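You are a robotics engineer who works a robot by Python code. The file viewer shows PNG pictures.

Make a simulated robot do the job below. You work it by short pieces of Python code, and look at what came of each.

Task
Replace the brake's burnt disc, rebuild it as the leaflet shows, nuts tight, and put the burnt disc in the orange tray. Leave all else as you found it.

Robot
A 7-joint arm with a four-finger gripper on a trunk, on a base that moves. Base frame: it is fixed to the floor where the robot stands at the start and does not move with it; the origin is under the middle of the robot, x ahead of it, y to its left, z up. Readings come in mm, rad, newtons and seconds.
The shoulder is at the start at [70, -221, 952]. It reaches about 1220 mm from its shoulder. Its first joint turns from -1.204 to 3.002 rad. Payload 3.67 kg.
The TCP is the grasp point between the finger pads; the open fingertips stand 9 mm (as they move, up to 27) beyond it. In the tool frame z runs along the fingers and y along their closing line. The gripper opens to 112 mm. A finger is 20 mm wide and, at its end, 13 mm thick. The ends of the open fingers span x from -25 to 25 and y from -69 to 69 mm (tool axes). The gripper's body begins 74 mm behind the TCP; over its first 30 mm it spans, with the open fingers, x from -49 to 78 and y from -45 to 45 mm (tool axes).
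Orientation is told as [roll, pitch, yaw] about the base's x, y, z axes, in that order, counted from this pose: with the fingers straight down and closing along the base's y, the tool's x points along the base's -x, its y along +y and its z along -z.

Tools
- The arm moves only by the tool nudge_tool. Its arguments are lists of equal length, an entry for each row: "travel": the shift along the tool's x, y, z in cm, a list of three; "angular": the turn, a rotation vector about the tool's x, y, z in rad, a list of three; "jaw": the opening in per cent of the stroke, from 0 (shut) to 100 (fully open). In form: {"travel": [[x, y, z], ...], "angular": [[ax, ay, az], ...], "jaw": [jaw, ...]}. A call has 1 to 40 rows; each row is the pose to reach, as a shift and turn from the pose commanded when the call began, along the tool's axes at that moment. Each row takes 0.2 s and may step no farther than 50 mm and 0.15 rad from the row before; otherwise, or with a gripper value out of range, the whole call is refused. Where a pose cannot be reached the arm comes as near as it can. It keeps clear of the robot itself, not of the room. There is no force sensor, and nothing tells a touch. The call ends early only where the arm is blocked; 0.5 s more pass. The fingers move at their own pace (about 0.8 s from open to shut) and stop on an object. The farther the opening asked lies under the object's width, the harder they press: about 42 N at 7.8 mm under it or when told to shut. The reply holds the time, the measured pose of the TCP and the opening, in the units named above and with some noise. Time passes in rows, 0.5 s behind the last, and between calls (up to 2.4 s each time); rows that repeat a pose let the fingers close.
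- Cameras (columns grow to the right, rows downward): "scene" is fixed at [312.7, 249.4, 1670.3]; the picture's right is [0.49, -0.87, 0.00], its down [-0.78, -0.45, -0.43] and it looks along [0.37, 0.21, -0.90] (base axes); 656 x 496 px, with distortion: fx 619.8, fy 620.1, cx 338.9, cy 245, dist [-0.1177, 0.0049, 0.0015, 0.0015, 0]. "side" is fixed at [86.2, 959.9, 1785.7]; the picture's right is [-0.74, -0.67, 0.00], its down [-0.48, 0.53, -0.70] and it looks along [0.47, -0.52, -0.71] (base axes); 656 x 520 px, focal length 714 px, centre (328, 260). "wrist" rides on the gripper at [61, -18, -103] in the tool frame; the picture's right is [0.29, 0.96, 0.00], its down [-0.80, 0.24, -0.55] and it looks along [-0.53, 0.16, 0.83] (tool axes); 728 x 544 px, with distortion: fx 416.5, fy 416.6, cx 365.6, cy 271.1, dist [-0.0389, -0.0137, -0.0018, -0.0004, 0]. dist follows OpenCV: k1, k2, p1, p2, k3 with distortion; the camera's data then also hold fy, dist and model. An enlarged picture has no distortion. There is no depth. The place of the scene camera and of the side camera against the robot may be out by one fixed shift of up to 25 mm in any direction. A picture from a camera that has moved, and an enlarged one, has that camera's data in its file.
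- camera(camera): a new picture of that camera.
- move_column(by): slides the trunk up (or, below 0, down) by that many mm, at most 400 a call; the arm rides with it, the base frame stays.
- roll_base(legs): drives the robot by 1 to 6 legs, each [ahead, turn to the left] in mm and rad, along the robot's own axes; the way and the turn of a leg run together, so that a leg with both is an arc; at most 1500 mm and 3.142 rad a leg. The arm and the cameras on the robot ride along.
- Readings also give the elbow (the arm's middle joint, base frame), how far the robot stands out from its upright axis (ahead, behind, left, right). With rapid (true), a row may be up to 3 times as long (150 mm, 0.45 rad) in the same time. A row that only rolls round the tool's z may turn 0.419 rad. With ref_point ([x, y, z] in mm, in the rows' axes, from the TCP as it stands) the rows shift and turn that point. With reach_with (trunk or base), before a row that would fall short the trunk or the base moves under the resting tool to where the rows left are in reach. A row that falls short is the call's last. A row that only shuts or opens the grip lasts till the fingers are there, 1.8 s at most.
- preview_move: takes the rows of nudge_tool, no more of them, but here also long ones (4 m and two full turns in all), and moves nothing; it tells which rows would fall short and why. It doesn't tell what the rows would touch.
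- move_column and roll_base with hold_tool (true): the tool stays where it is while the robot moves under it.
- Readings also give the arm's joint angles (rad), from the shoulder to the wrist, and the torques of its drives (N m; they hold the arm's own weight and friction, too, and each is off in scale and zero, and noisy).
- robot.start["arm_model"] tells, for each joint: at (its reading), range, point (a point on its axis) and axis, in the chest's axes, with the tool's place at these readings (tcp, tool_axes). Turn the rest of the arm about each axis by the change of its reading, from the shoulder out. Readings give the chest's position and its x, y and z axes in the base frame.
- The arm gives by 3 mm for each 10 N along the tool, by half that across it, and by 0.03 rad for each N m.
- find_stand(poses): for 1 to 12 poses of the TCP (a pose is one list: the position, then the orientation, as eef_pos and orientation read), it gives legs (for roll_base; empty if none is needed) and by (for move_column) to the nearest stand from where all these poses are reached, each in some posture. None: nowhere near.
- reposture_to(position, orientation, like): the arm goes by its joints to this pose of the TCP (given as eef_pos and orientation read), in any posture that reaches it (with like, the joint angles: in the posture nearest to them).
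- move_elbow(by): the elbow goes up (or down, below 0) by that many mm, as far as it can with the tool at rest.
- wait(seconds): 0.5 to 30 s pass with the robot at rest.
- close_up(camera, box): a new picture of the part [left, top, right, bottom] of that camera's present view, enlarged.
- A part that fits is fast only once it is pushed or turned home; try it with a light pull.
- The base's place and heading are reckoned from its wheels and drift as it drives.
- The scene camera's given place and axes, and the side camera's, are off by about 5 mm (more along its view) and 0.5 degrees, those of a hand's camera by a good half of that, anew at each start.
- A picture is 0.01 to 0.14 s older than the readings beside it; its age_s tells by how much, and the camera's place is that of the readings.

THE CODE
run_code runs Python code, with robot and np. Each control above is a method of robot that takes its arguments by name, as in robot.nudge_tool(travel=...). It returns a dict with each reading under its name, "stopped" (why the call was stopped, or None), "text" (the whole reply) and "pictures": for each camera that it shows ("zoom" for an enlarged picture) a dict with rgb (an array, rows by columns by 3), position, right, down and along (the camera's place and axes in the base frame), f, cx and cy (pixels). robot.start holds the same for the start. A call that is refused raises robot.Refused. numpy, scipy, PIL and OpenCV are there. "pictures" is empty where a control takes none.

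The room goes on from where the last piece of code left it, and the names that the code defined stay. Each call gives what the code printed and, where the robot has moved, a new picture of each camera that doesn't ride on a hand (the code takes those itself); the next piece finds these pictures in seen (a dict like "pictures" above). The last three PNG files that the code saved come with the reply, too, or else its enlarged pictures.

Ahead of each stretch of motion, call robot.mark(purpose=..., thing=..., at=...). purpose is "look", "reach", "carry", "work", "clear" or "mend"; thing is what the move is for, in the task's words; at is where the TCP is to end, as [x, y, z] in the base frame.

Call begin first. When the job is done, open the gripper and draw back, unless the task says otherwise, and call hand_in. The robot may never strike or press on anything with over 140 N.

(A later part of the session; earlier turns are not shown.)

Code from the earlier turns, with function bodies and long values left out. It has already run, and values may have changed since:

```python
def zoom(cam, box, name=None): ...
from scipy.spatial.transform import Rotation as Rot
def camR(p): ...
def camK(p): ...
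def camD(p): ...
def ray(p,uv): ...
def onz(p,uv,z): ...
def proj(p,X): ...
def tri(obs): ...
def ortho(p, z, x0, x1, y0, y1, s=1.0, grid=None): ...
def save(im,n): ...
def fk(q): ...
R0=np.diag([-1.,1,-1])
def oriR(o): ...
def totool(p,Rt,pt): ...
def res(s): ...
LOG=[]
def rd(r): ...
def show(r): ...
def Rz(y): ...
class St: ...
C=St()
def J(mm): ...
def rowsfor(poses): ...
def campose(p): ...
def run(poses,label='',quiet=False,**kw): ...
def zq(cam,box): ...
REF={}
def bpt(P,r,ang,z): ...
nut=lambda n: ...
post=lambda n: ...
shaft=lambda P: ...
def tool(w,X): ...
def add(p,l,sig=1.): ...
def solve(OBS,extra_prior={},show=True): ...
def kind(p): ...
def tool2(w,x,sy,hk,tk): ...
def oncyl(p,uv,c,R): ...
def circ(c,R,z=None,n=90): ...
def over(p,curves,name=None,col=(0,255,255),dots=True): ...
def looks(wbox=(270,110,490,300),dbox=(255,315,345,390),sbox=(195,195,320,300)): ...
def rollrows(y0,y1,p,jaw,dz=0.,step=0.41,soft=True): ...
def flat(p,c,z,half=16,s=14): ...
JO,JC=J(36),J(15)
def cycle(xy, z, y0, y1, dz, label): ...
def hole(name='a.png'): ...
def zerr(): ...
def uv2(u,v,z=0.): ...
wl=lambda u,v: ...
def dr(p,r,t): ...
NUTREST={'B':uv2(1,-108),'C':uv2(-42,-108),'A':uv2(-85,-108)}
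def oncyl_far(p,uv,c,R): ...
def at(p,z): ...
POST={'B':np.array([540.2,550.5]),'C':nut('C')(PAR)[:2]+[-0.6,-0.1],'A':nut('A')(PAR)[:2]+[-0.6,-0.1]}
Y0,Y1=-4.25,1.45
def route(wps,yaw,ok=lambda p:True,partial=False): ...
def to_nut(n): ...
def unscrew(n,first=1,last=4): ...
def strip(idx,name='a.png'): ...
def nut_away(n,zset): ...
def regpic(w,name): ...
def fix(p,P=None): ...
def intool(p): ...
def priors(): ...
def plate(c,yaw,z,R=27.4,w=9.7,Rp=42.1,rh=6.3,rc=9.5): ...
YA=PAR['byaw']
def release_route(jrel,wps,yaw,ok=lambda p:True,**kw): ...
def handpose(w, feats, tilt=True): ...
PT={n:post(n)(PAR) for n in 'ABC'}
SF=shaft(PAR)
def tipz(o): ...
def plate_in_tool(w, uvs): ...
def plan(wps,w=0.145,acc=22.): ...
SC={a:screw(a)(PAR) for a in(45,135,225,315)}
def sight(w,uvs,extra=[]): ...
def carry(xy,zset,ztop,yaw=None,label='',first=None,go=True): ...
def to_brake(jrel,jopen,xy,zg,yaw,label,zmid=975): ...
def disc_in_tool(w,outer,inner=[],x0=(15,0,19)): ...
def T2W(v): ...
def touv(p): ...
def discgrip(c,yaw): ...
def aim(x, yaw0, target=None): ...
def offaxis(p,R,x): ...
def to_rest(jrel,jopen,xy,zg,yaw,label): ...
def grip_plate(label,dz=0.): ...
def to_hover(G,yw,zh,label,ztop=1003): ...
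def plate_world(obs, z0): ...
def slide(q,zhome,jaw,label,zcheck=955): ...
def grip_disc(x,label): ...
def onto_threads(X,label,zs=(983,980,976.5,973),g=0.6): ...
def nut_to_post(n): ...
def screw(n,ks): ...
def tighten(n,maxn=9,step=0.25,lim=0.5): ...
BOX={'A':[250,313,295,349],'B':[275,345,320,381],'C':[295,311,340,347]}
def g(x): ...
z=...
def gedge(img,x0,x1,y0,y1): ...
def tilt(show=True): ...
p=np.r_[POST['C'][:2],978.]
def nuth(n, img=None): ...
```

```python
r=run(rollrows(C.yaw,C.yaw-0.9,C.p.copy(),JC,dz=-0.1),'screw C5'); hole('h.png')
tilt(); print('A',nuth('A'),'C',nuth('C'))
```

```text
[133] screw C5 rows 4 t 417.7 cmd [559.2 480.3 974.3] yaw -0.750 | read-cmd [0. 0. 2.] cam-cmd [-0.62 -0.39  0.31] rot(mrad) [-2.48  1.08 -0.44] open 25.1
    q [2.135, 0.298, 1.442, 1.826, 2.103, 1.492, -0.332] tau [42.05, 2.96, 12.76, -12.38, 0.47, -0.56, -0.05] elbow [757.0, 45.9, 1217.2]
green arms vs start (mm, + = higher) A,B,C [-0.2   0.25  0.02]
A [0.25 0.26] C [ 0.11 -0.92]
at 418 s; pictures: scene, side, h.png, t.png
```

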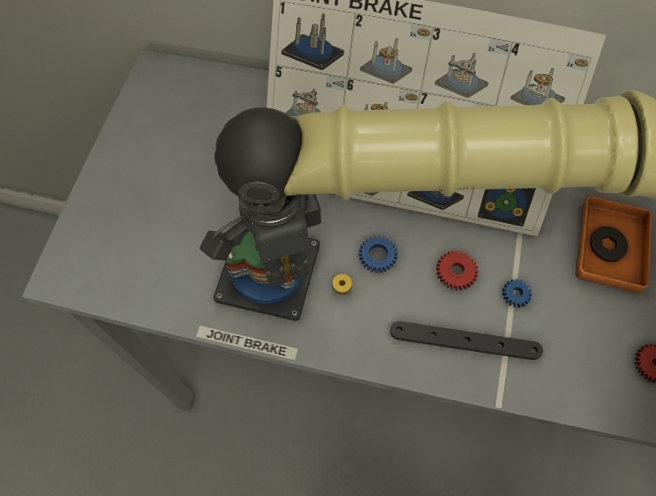

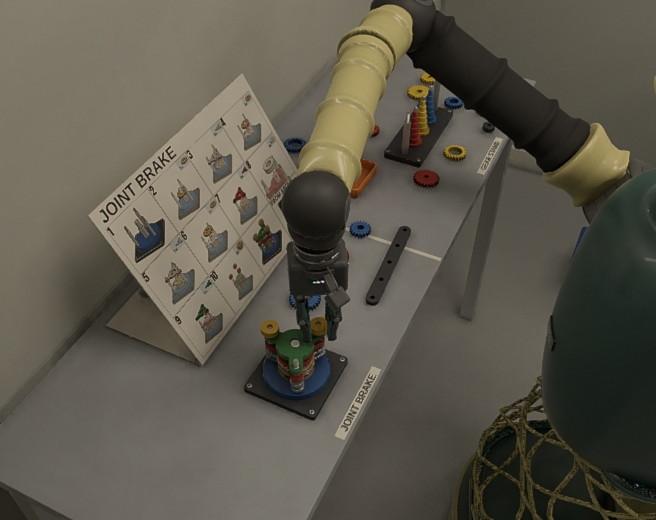

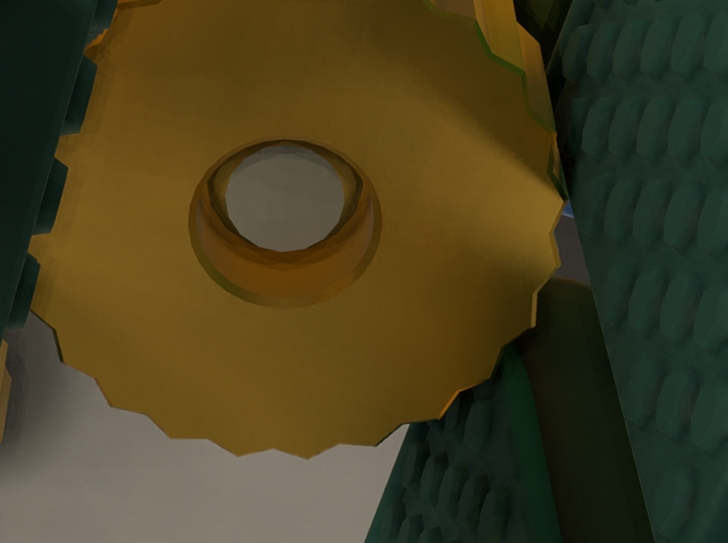

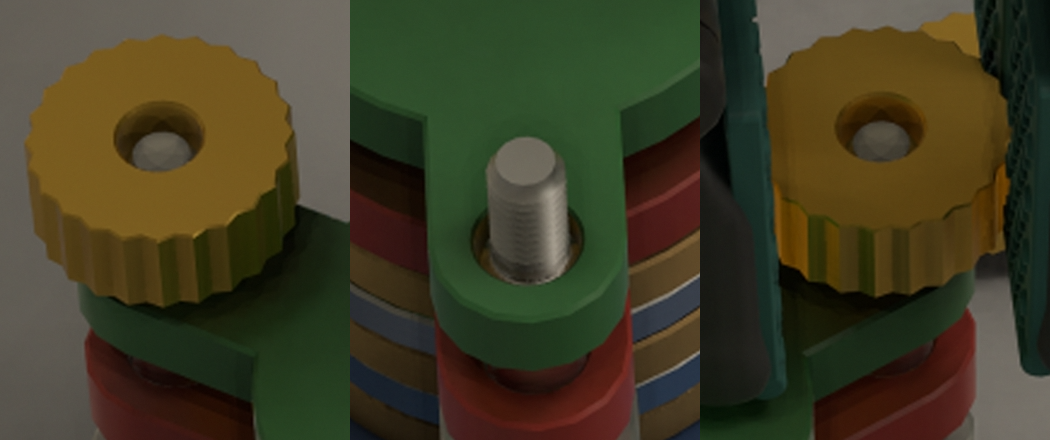

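```python
xy=np.array(NUTREST['B'][:2])+[0.2,0.2]
robot.mark(purpose='reach',thing='nut',at=list(xy)+[890.0])
r=to_rest(JO,J(38),xy,890.0,YA,'to nut B (rest)')
w=zq('wrist',(190,20,570,300)); save(w['rgb'],'a.png'); tilt(False); print('A',nuth('A'),'C',nuth('C'))
```

```text
[134] to nut B (rest) rows 30 t 424.2 cmd [600.61 417.53 890.  ] yaw 0.270 | read-cmd [0.59 1.07 1.  ] cam-cmd [-0.29 -0.95  1.71] rot(mrad) [ 5.54 -0.48 -2.57] open 37.8
    q [1.922, 0.461, 1.517, 2.0, 1.895, 1.531, -1.293] tau [43.27, 0.62, 12.48, -6.33, 0.02, -0.12, 0.14] elbow [822.0, -16.4, 1118.0]
green arms vs start (mm, + = higher) A,B,C [-0.16  0.21 -0.04]
A [0.3  0.49] C [ 0.22 -0.04]
at 424 s; pictures: scene, side, a.png
```

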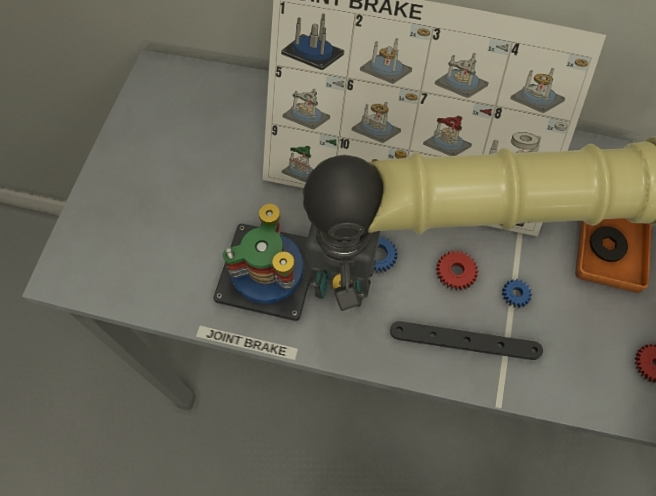

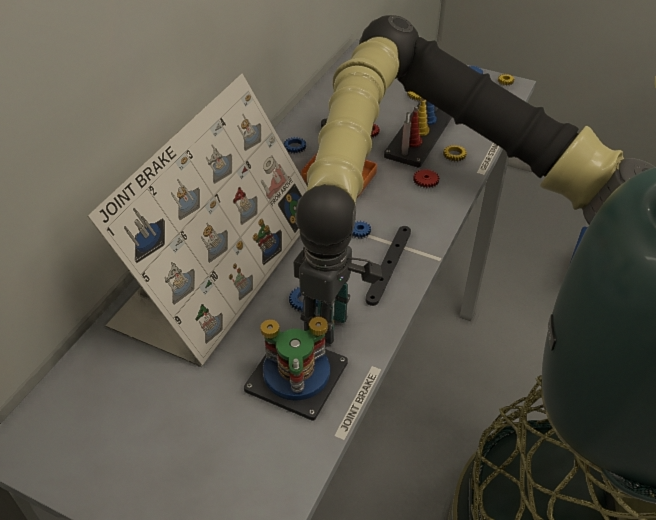

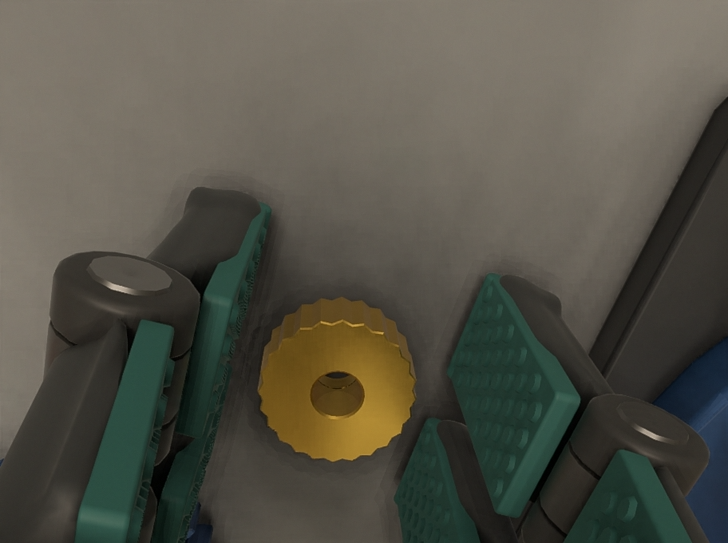

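```python
robot.mark(purpose='reach',thing='nut',at=list(C.p))
r=nut_to_post('B')
w=zq('wrist',(190,20,570,300)); save(w['rgb'],'a.png')
print(proj(fix(w),list(PT.values())+[SF]+list(SC.values())))
```

```text
[135] grip nut B (rest) rows 1 t 425.2 cmd [600.61 417.53 890.  ] yaw 0.270 | read-cmd [-0.91 -1.13  0.3 ] cam-cmd [-1.46 -0.66  1.19] rot(mrad) [-3.86 -2.18 -1.49] open 25.0
    q [1.923, 0.457, 1.515, 1.998, 1.897, 1.536, -1.292] tau [42.84, 0.57, 12.88, -7.02, 0.18, -0.04, 0.01] elbow [817.8, -8.9, 1117.5]
[136] nut B over stud rows 12 t 428.1 cmd [540.2 550.5 992. ] yaw 1.450 | read-cmd [-0.2  0.5 -0.4] cam-cmd [ 0.65 -1.5   0.5 ] rot(mrad) [-3.43  1.24 -3.15] open 25.0
    q [1.899, 0.159, 1.719, 1.653, 1.916, 1.733, -2.452] tau [46.36, 3.69, 13.32, -6.25, 0.09, -0.17, 0.08] elbow [765.2, 134.0, 1119.5]
[[ -36.29  201.78]
 [ 341.18  357.75]
 [ 292.62 -101.4 ]
 [ 210.32  159.13]
 [ 101.2   315.69]
 [ 452.65  280.2 ]
 [ 443.83 -188.09]
 [ -23.24 -126.54]]
at 428 s; pictures: scene, side, a.png
```

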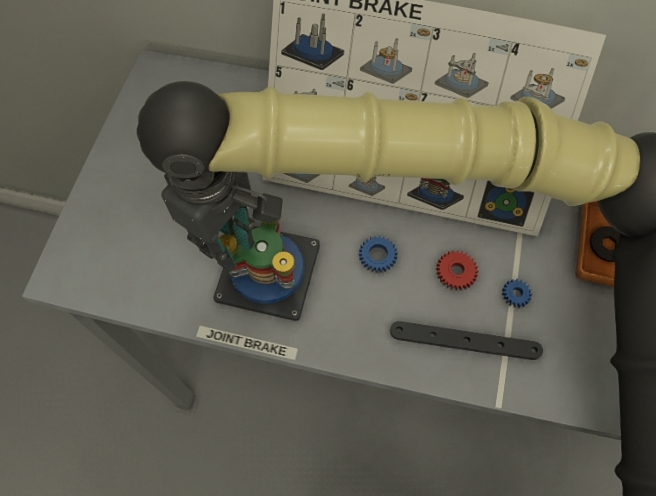

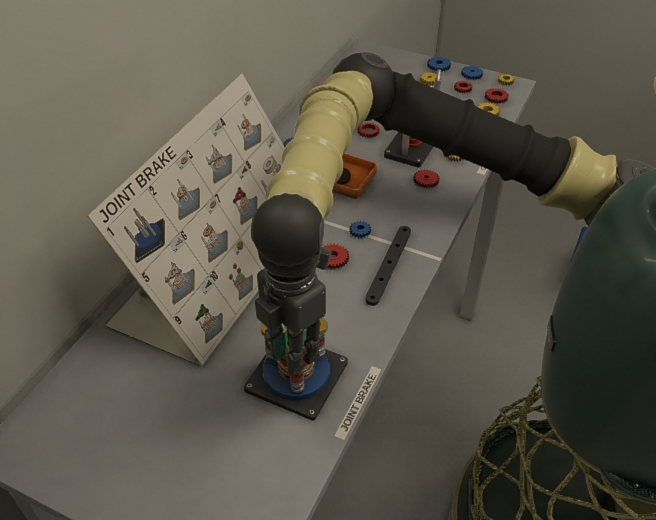

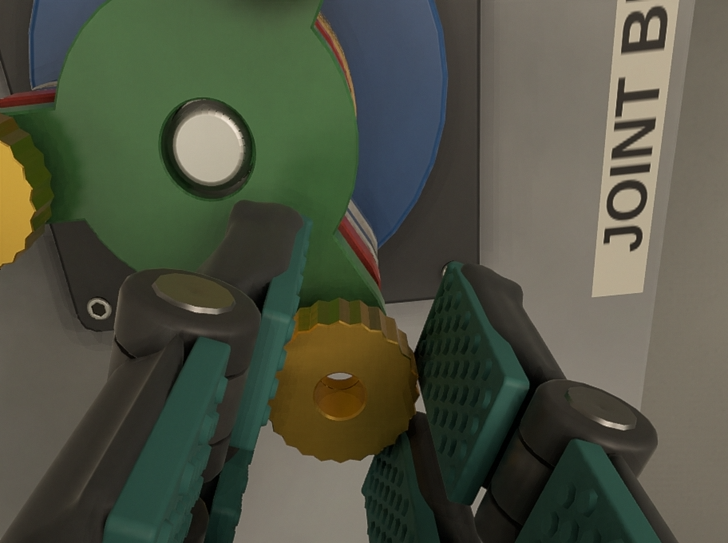

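```python
p,R=sight(w,[(209,148),(99,308.5),(455,272)])
xs=onz(intool(w),(340.5,395),15.6)
print(p,xs); nutw=p+R@xs; print('nut',nutw,'err',PT['B'][:2]-nutw[:2])
p,R=sight(w,[(209,148),(99,308.5)])
nutw=p+R@xs; print('nut',nutw,'err',PT['B'][:2]-nutw[:2])
```

```text
TCP by sight - cmd [ 0.46  0.6  -0.65] rot [ 0.86  2.08 -3.87] res 1.0
[540.66 551.1  991.35] [ 0.45 -0.09 15.6 ]
nut [540.67 550.65 975.75] err [-0.52 -0.15]
TCP by sight - cmd [0.18 0.25 1.01] rot [-2.48  2.45 -1.58] res 0.5
nut [540.37 550.25 977.41] err [-0.23  0.26]
at 428 s; pictures: none, as the robot has not moved
```

```python
xy=C.p[:2]+np.array([-0.25,0.0])
robot.mark(purpose='carry',thing='nut',at=list(xy)+[978.3])
r=run([(np.r_[xy,z],C.yaw,JC) for z in (990,986,982,979.7,978.3)],'nut B on stud')
hole('h.png')
save(np.hstack([LOG[127]['hz']['rgb'],LOG[-1]['hz']['rgb']]),'h.png')
```

```text
[137] nut B on stud rows 5 t 429.2 cmd [539.95 550.5  978.3 ] yaw 1.450 | read-cmd [0.65 0.   2.4 ] cam-cmd [-0.75 -1.02  3.6 ] rot(mrad) [-1.88  1.52 -4.38] open 25.0
    q [1.888, 0.161, 1.709, 1.665, 1.908, 1.721, -2.447] tau [43.81, 3.05, 10.73, -6.59, -0.2, -0.53, 0.18] elbow [767.2, 134.1, 1116.2]
at 429 s; pictures: scene, side, h.png
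```

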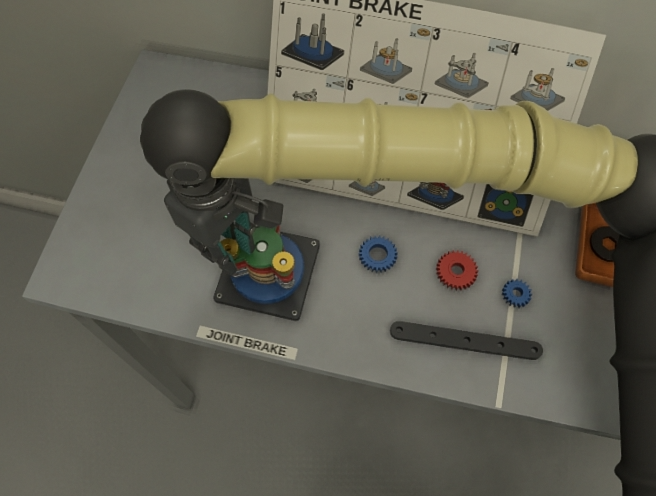

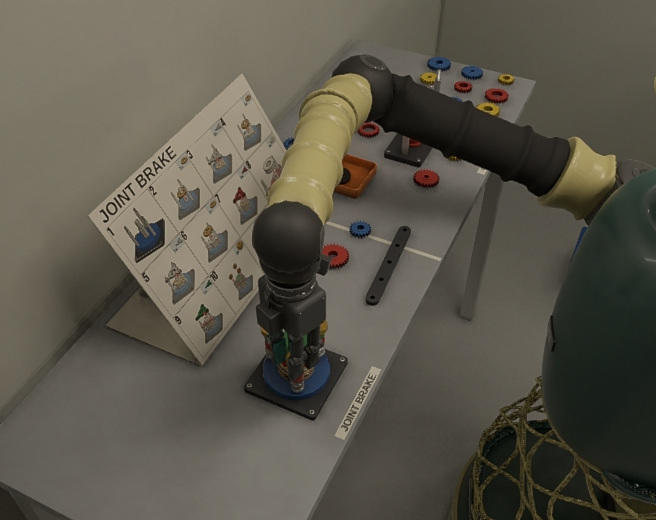

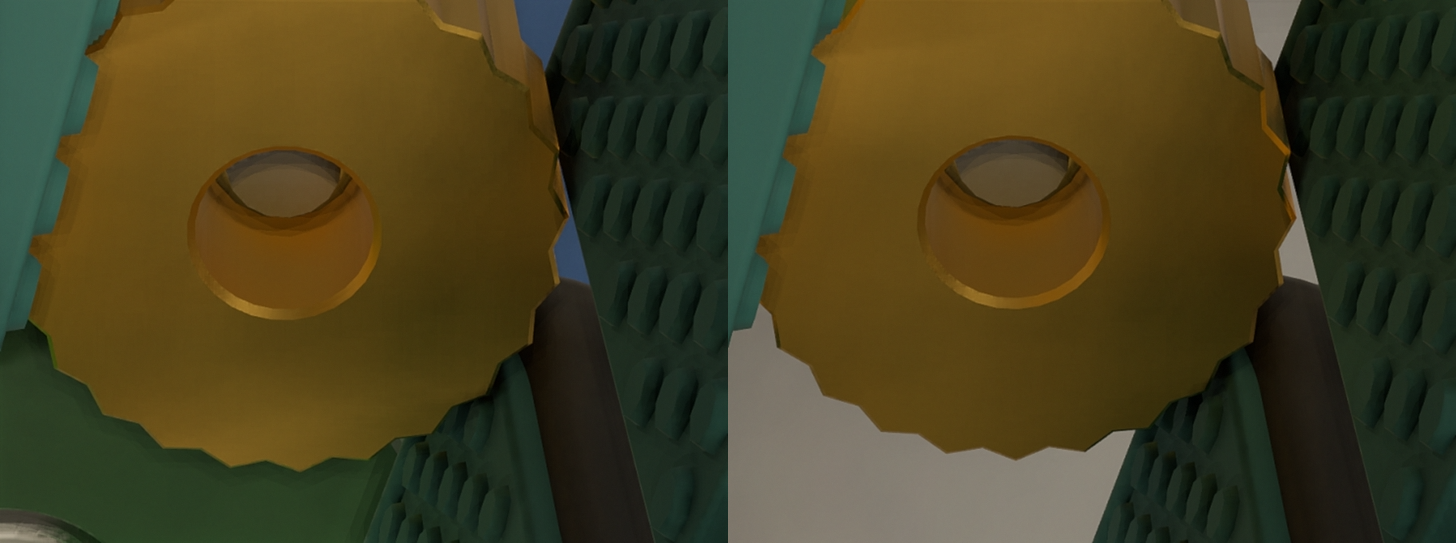

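```python
p=np.r_[POST['B'][:2],978.6]
robot.mark(purpose='work',thing='nut',at=list(p[:2])+[977])
r=run([(p,C.yaw-0.1,JC)]+rollrows(C.yaw-0.1,Y0,p,JC,dz=-1.6),'screw B1'); hole('h.png')
save(np.hstack([LOG[128]['hz']['rgb'],LOG[-1]['hz']['rgb']]),'h.png')
```

```text
[138] screw B1 rows 17 t 433.0 cmd [540.2 550.5 977. ] yaw -4.250 | read-cmd [-0.5  0.5  1.9] cam-cmd [-0.28  0.57  3.57] rot(mrad) [ 1.05 -4.08 -6.91] open 25.0
    q [2.588, -0.042, 0.895, 1.669, 2.693, 1.117, 2.738] tau [33.03, 16.74, 5.98, -17.64, 0.44, -0.52, -0.08] elbow [548.0, 105.5, 1380.9]
at 433 s; pictures: scene, side, h.png
```

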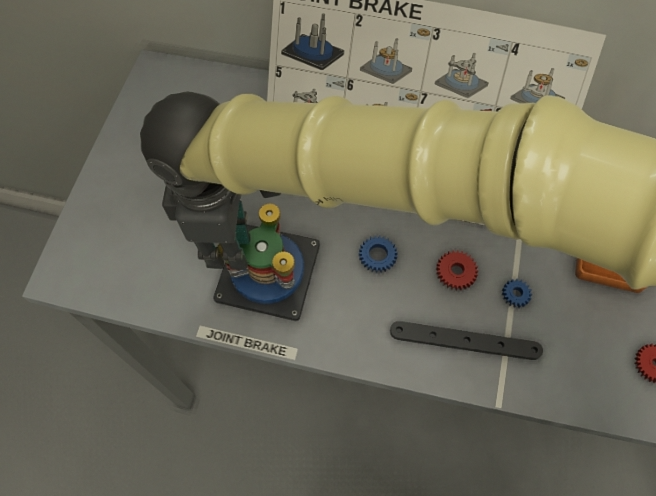

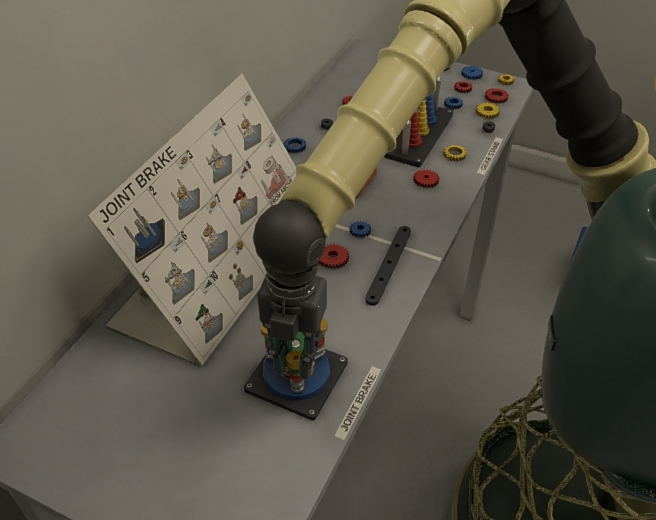

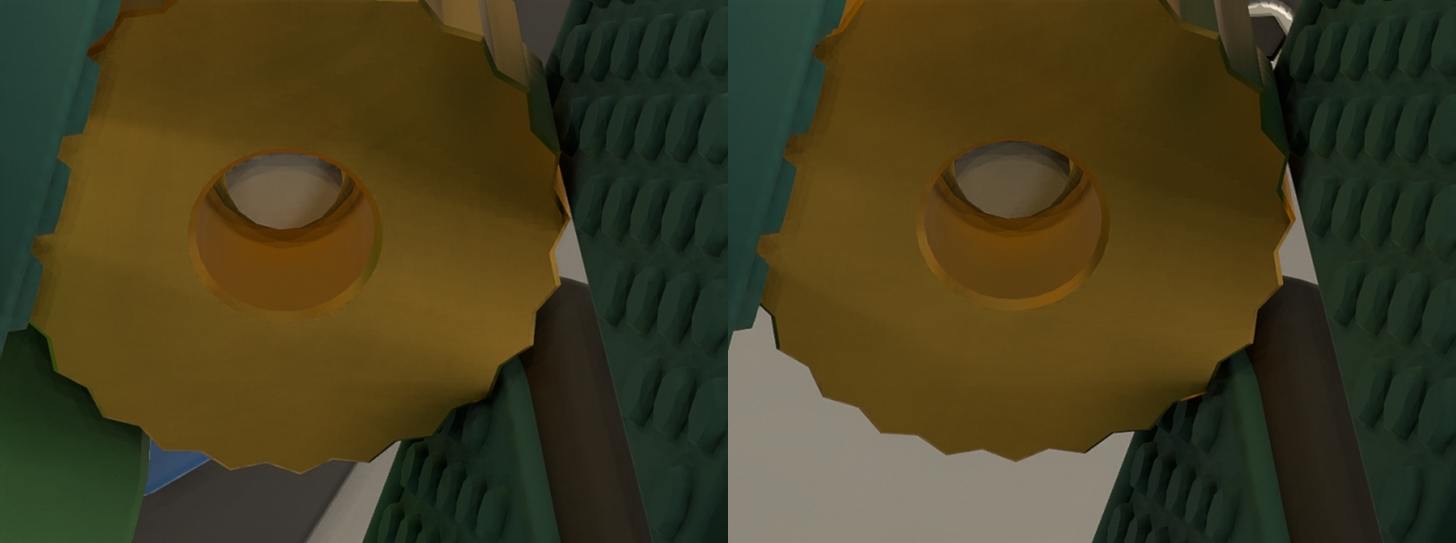

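```python
screw('B',(2,3,4))
save(np.hstack([LOG[i]['hz']['rgb'][110:350,170:400] for i in (131,-3,-2,-1,133)]),'h.png'); tilt(); print(nuth('A'),nuth('B'),nuth('C'))
```

```text
[139] screw B2 rows 34 t 441.2 cmd [540.2  550.5  976.91] yaw -4.250 | read-cmd [-0.4   0.2   0.59] cam-cmd [-0.2   1.16  1.6 ] rot(mrad) [ 1.76  2.86 -0.37] open 25.0
    q [2.616, -0.065, 0.857, 1.672, 2.749, 1.096, 2.686] tau [34.94, 20.35, 3.01, -19.09, 0.08, -0.17, 0.04] elbow [531.6, 107.0, 1388.7]
[140] screw B3 rows 34 t 449.3 cmd [540.2  550.5  975.78] yaw -4.250 | read-cmd [ 0.4  -0.4  -1.58] cam-cmd [ 0.31 -0.62  0.41] rot(mrad) [ 0.62  1.39 -5.77] open 25.0
    q [2.562, -0.023, 0.92, 1.672, 2.655, 1.126, 2.766] tau [36.98, 18.19, 6.52, -19.36, 0.31, -0.78, 0.05] elbow [560.4, 103.9, 1373.8]
[141] screw B4 rows 34 t 457.3 cmd [540.2  550.5  974.65] yaw -4.250 | read-cmd [ 0.3  -0.3  -0.65] cam-cmd [-0.65 -0.68 -0.03] rot(mrad) [-0.42 -1.56 -4.53] open 25.0
    q [2.597, -0.052, 0.878, 1.672, 2.714, 1.103, 2.719] tau [32.57, 17.7, 5.38, -17.22, 0.35, -0.49, -0.01] elbow [539.9, 106.9, 1379.4]
green arms vs start (mm, + = higher) A,B,C [-0.13  0.19   nan]
[-3.39  4.49] [0.32 0.24] [-3.35  5.67]
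at 457 s; pictures: scene, side, h4.png, h.png, t.png
```

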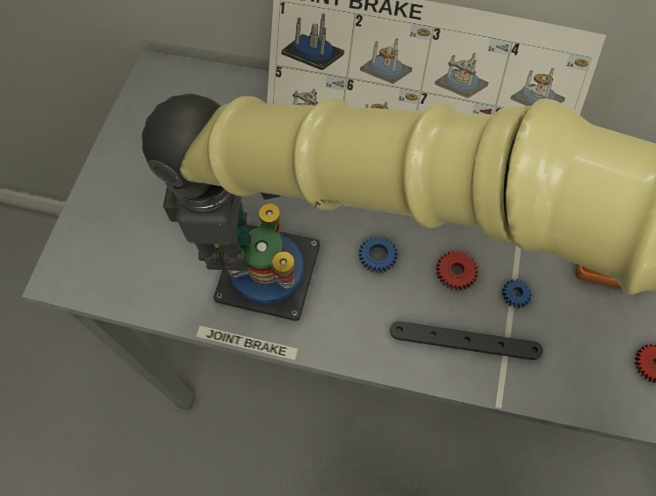

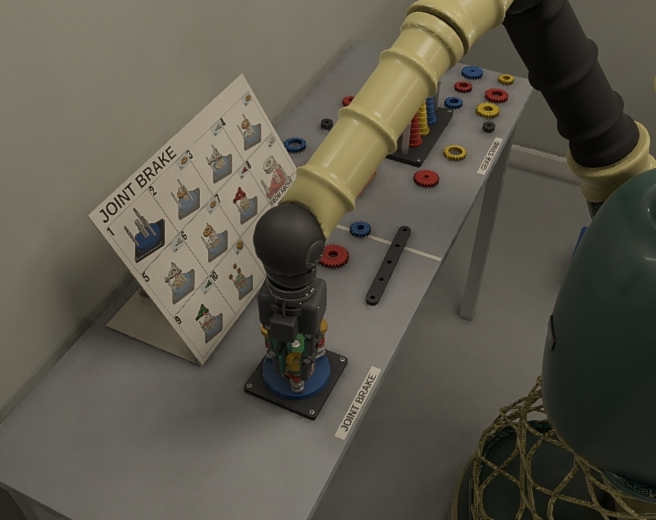

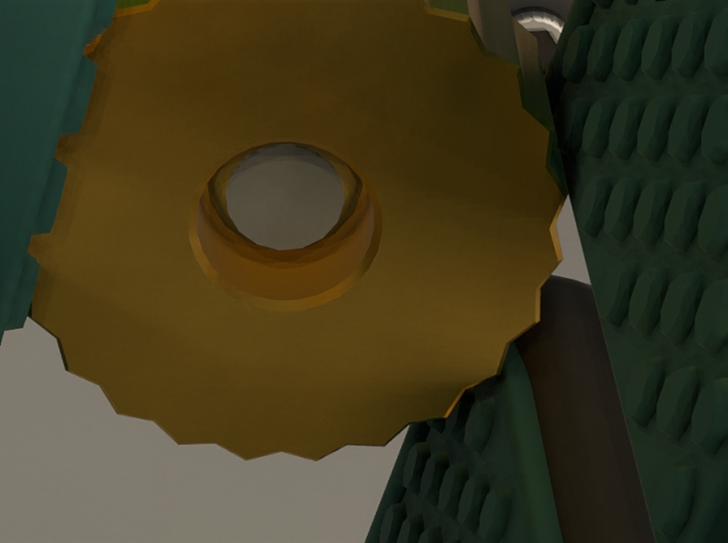

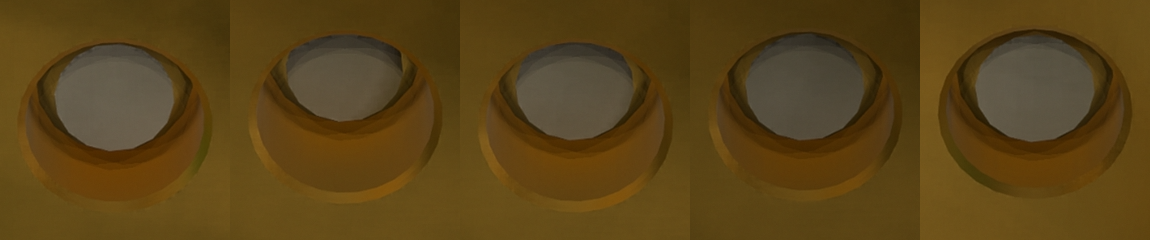

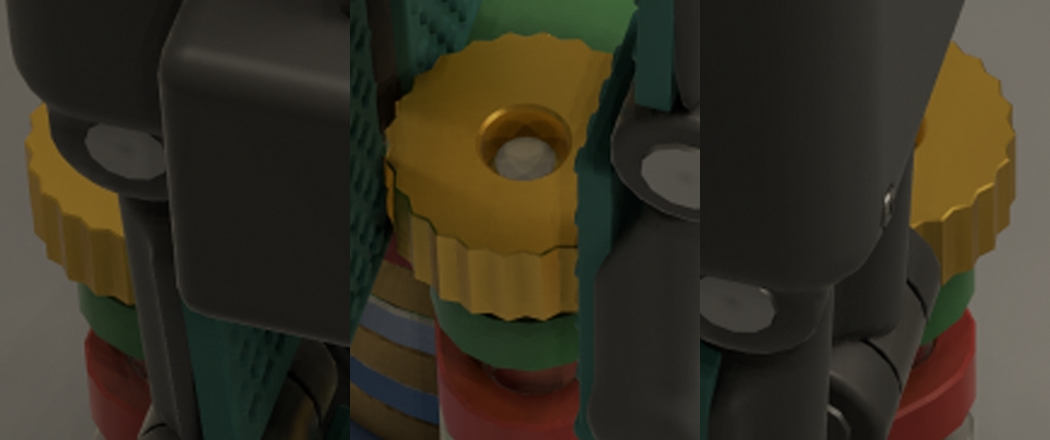

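```python
robot.mark(purpose='work',thing='nut',at=list(POST['B'][:2])+[974.3])
r=cycle(POST['B'],974.6,Y1,Y1-1.5,-0.3,'screw B5'); hole('h.png'); i0=len(LOG)-1
if not r['stopped']: tighten('B',maxn=4,step=0.28,lim=0.45)
save(np.hstack([LOG[i]['hz']['rgb'][100:480,150:450] for i in range(i0,len(LOG))]),'h.png'); tilt()
```

```text
[142] screw B5 rows 24 t 463.4 cmd [540.2 550.5 974.3] yaw -0.050 | read-cmd [-0.3 -0.9  1.8] cam-cmd [-0.95 -0.79  0.4 ] rot(mrad) [ 1.96  0.47 -5.15] open 25.0
    q [2.054, 0.169, 1.511, 1.672, 2.046, 1.548, -1.012] tau [44.46, 7.43, 12.43, -9.08, -0.02, -0.71, 0.17] elbow [745.7, 114.7, 1188.5]
yaw -0.33 tau7 0.09 lag 0.003 open 25.0 z 976.0 None
yaw -0.61 tau7 0.04 lag -0.003 open 25.0 z 976.0 None
yaw -0.89 tau7 0.08 lag 0.003 open 25.0 z 975.9 None
yaw -1.17 tau7 0.16 lag 0.005 open 25.0 z 975.9 None
green arms vs start (mm, + = higher) A,B,C [-0.14 -0.26   nan]
at 466 s; pictures: scene, side, h3.png, h.png, t.png
```

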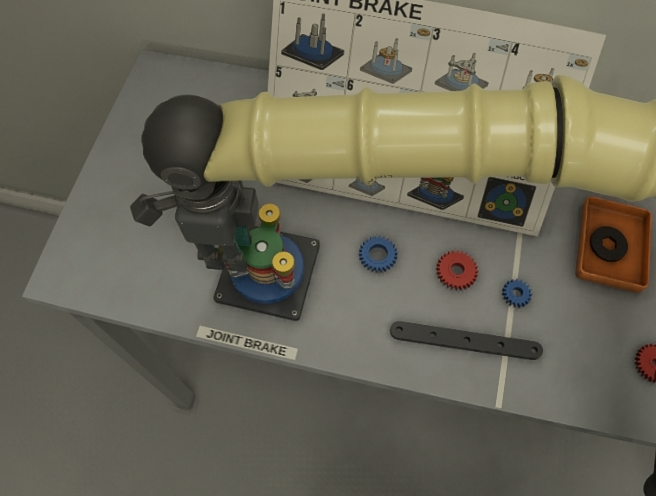

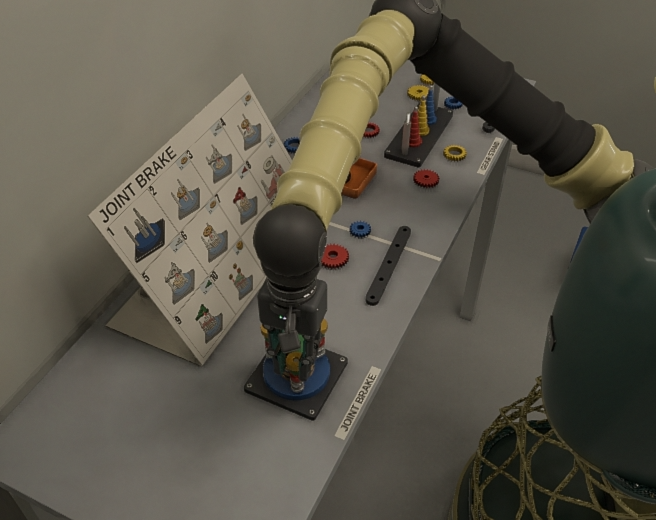

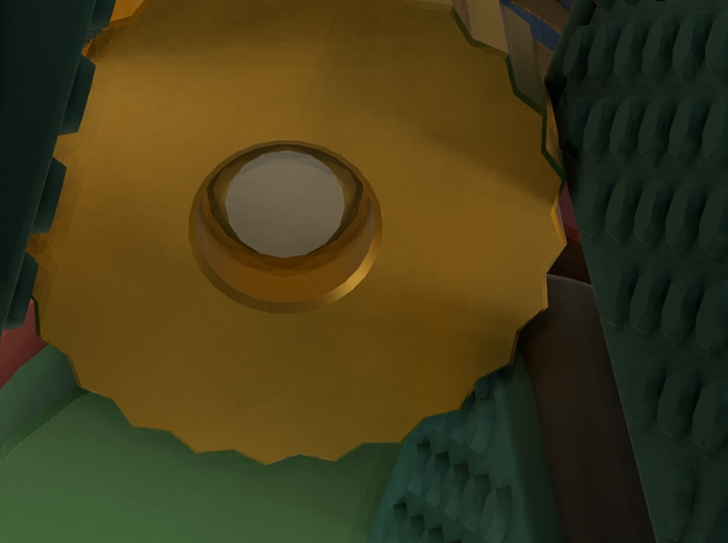

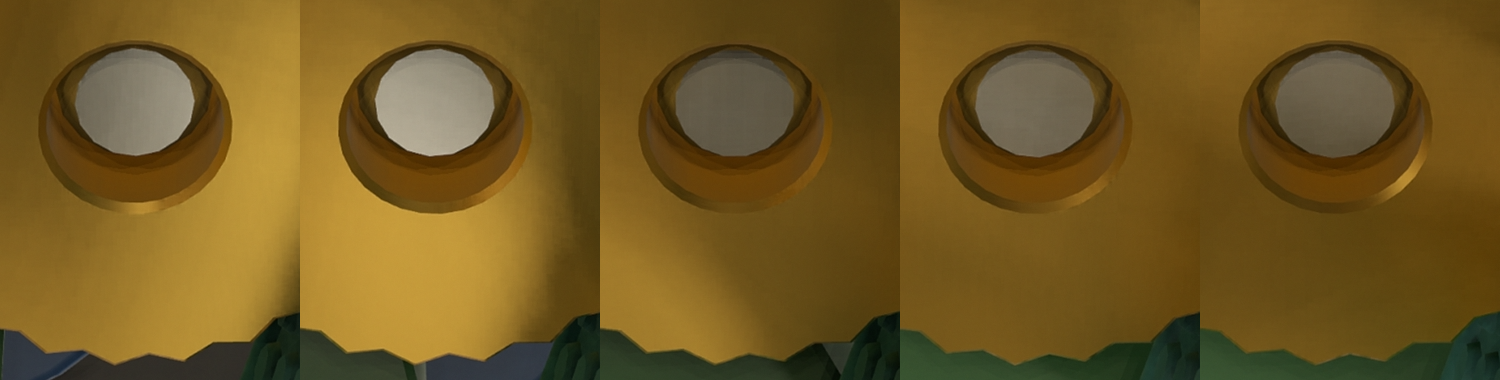

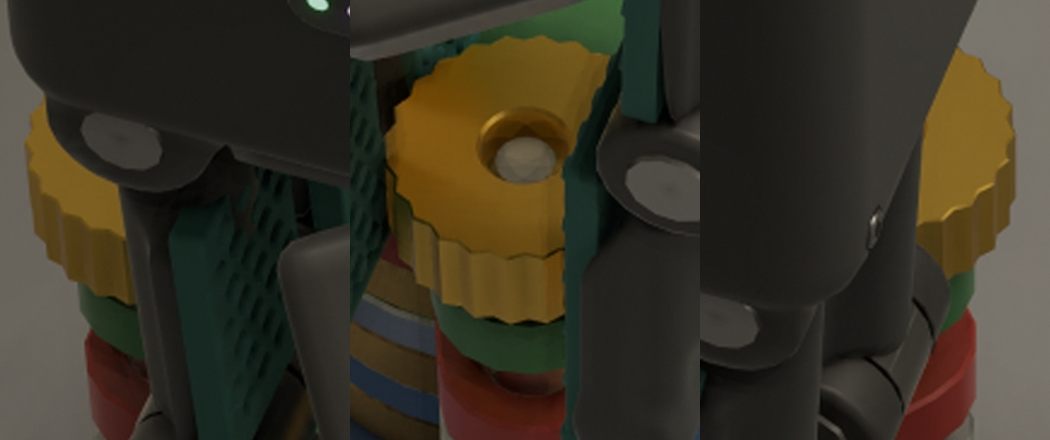

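```python
def avg(n=12):
    T=[];Y=[]
    for i in range(n):
        r=robot.camera(camera='wrist'); T.append(r['joint torques'][6]); Y.append((r['orientation'][2]-C.yaw+np.pi)%(2*np.pi)-np.pi)
    return np.mean(T),np.std(T),np.mean(Y),np.std(Y),r['clock']
print(avg())
z=zq('side',[240,310,352,400]); save(np.hstack([g(REF['all']),z['rgb']]),'b.png')
z=zq('scene',[210,195,330,320]); save(z['rgb'],'c.png')
```

```text
Traceback (most recent call last):
  File "code146", line 7, in <module>
    print(avg())
          ~~~^^
  File "code146", line 5, in avg
    r=robot.camera(camera='wrist'); T.append(r['joint torques'][6]); Y.append((r['orientation'][2]-C.yaw+np.pi)%(2*np.pi)-np.pi)
                                             ~^^^^^^^^^^^^^^^^^
KeyError: 'joint torques'
at 466 s; pictures: none, as the robot has not moved
```

```python
def lagavg(n=10):
    E=[]
    for i in range(n):
        w=robot.camera(camera='wrist')['pictures']['wrist']; cp,cR=campose(w); E.append(Rot.from_matrix(cR@(Rz(C.yaw)@R0).T).as_rotvec()[2]*1000)
    return np.round([np.mean(E),np.std(E)],1)
print(robot.camera(camera='wrist').keys(), lagavg())
z=zq('side',[240,310,352,400]); save(np.hstack([g(REF['all']),z['rgb']]),'b.png')
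z=zq('scene',[210,195,330,320]); save(z['rgb'],'c.png')
```

```text
dict_keys(['stopped', 'text', 'taken', 'pictures']) [3. 0.]
at 466 s; pictures: b.png, c.png
```

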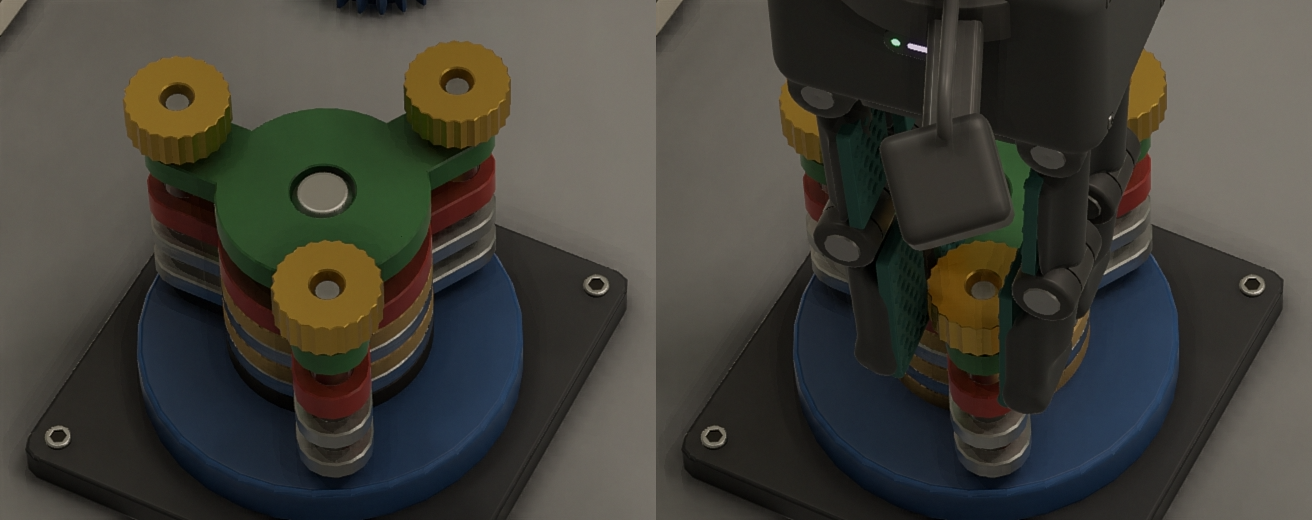

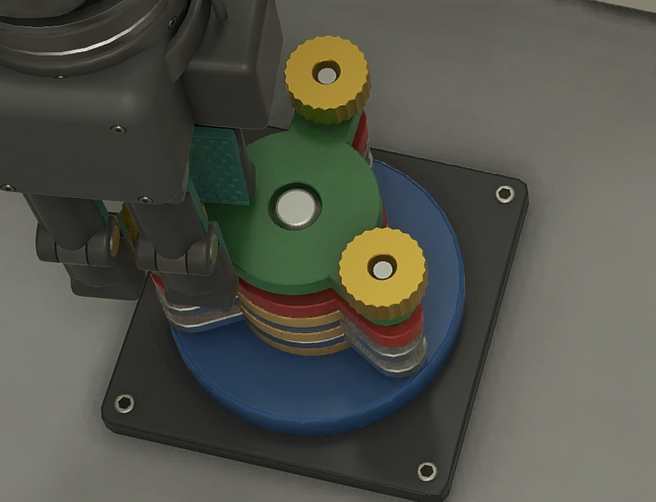

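```python
i0=len(LOG)-1
tighten('B',maxn=3,step=0.28,lim=0.45)
save(np.hstack([LOG[i]['hz']['rgb'][100:480,150:450] for i in range(i0,len(LOG))]),'h.png'); tilt()
```

```text
yaw -1.45 tau7 0.06 lag 0.001 open 25.0 z 975.8 None
yaw -1.73 tau7 0.16 lag 0.011 open 25.0 z 975.8 None
yaw -2.01 tau7 0.12 lag 0.007 open 25.0 z 975.7 None
green arms vs start (mm, + = higher) A,B,C [-0.2  nan  nan]
at 468 s; pictures: scene, side, h2.png, h.png, t.png
```

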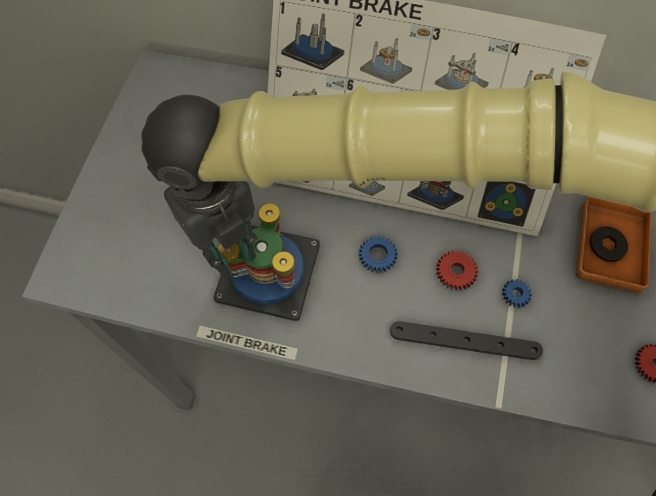

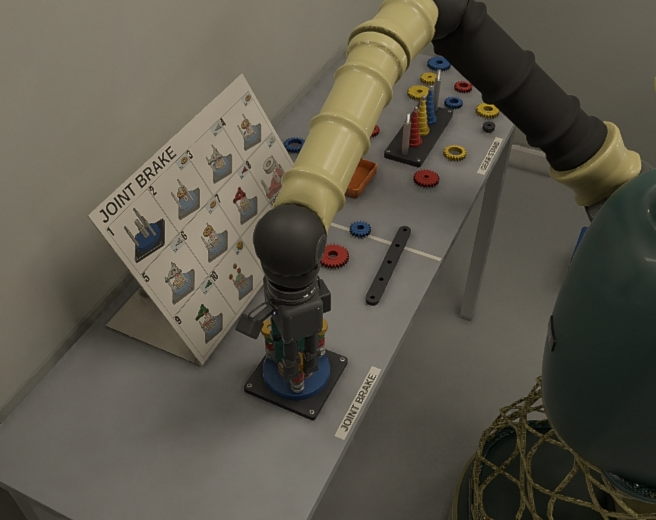

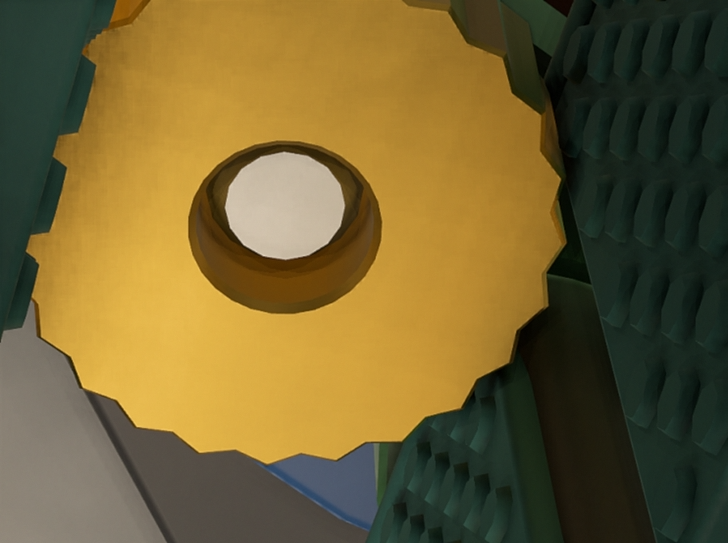

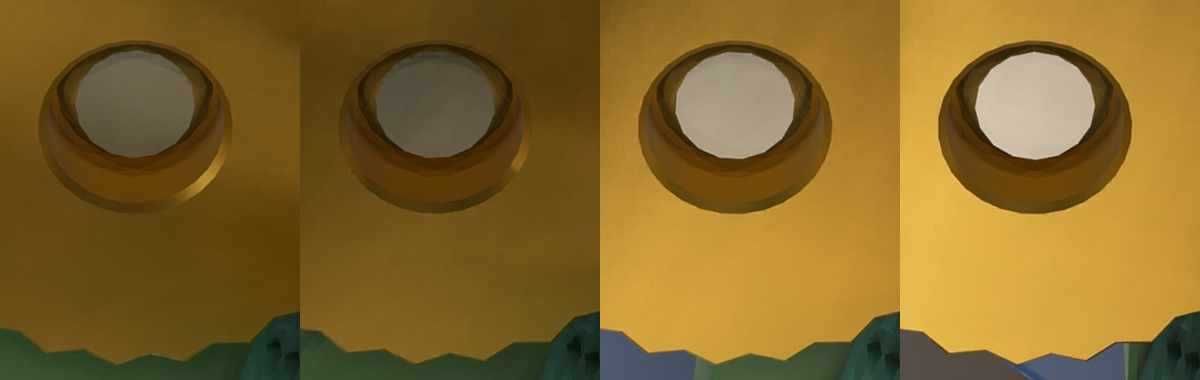

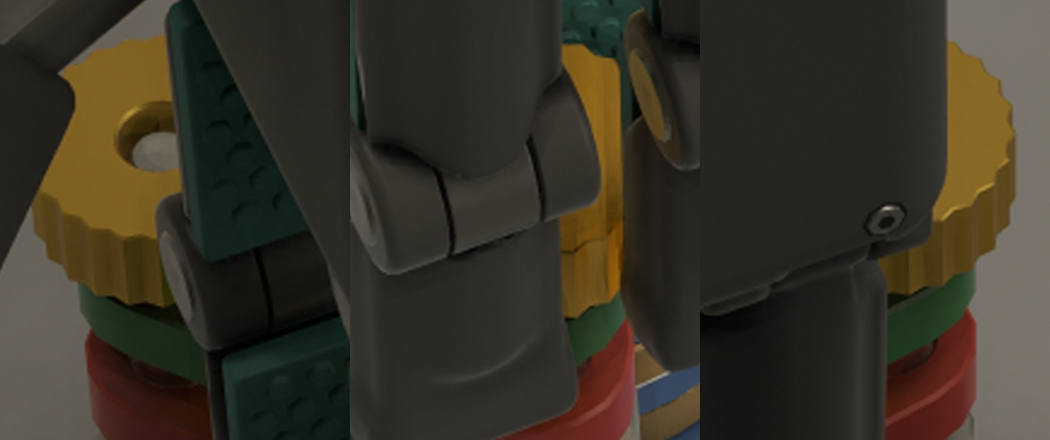

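```python
i0=len(LOG)-1
tighten('B',maxn=3,step=0.28,lim=0.4)
save(np.hstack([LOG[i]['hz']['rgb'][100:480,150:450] for i in range(i0,len(LOG))]),'h.png'); tilt()
```

```text
yaw -2.29 tau7 0.35 lag 0.008 open 25.0 z 975.6 None
yaw -2.57 tau7 0.34 lag 0.010 open 25.0 z 974.7 None
yaw -2.85 tau7 0.36 lag 0.006 open 25.0 z 974.5 None
green arms vs start (mm, + = higher) A,B,C [-0.31   nan   nan]
at 471 s; pictures: scene, side, h2.png, h.png, t.png
```

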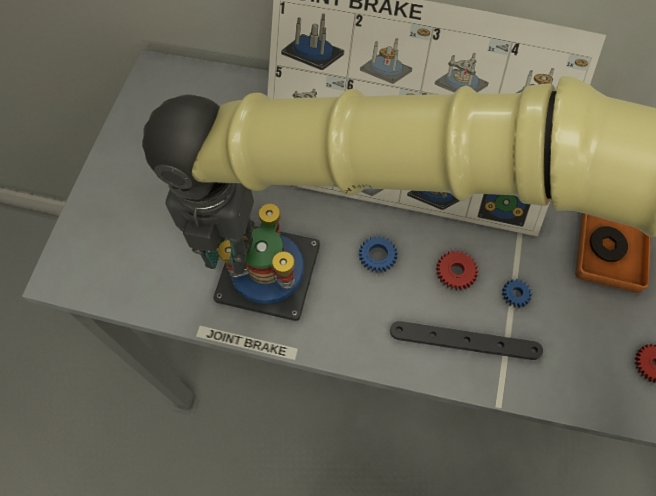

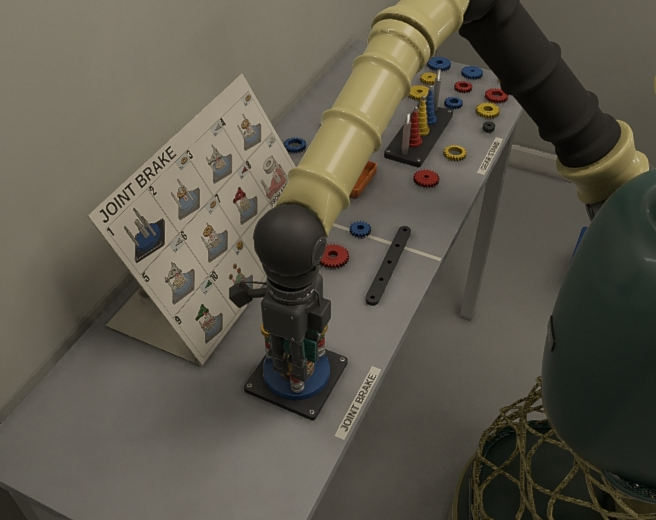

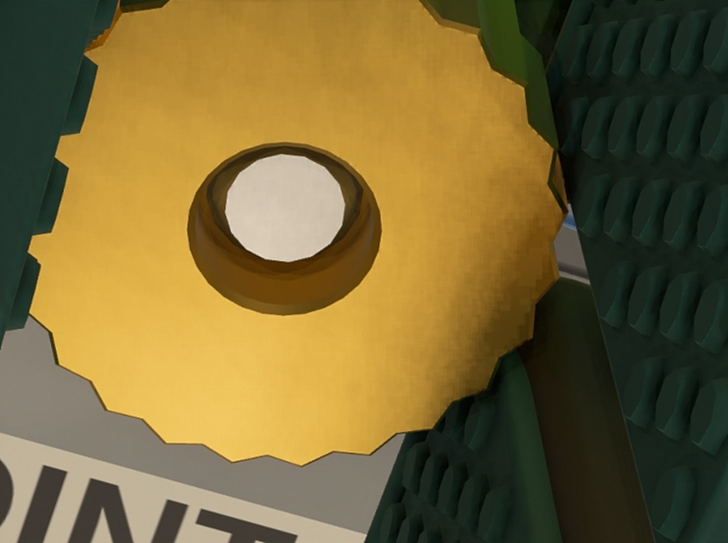

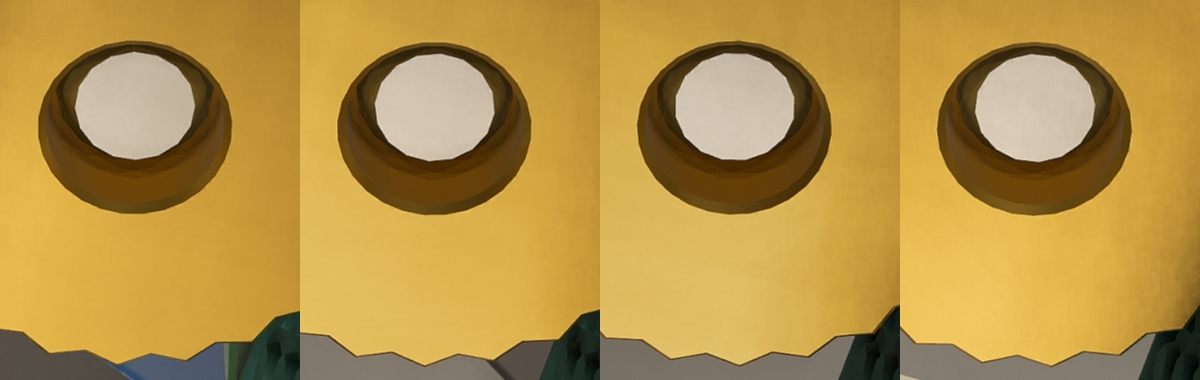

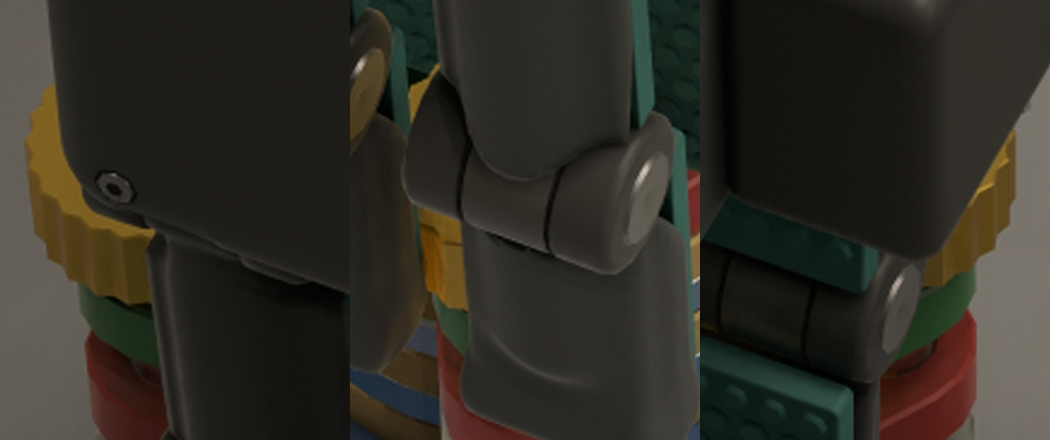

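```python
import cv2
from scipy import ndimage as ndi
def gapm(i):
    im=LOG[i]['hz']['rgb'].astype(float)
    col=im[:,275:295].mean(1); sat=(col[:,0]-col[:,2])/(col.sum(1)+1); lum=col.sum(1)
    d=np.gradient(ndi.gaussian_filter1d(sat,1.0)); k=225+np.argmax(d[225:285]); a=k+(d[k-1]-d[k+1])/(2*(d[k-1]-2*d[k]+d[k+1]))
    d=abs(np.gradient(ndi.gaussian_filter1d(lum,1.0))); k=308+np.argmax(d[308:325]); b=k+(d[k-1]-d[k+1])/(2*(d[k-1]-2*d[k]+d[k+1]))
    return a,b,b-a
for i in range(142,len(LOG)): print(i,round(LOG[i]['cyaw'],2),np.round(gapm(i),2))
z=zq('scene',[268,246,298,276]); save(z['rgb'],'c.png')
```

```text
142 -0.05 [255.34 313.74  58.4 ]
143 -0.33 [255.98 313.01  57.04]
144 -0.61 [256.05 312.83  56.78]
145 -0.89 [256.77 313.13  56.36]
146 -1.17 [257.15 313.04  55.9 ]
147 -1.45 [257.68 312.93  55.25]
148 -1.73 [258.77 313.26  54.5 ]
149 -2.01 [259.4  313.29  53.89]
150 -2.29 [260.9  314.31  53.41]
151 -2.57 [260.09 313.73  53.64]
152 -2.85 [261.76 314.8   53.04]
at 471 s; pictures: c.png
```

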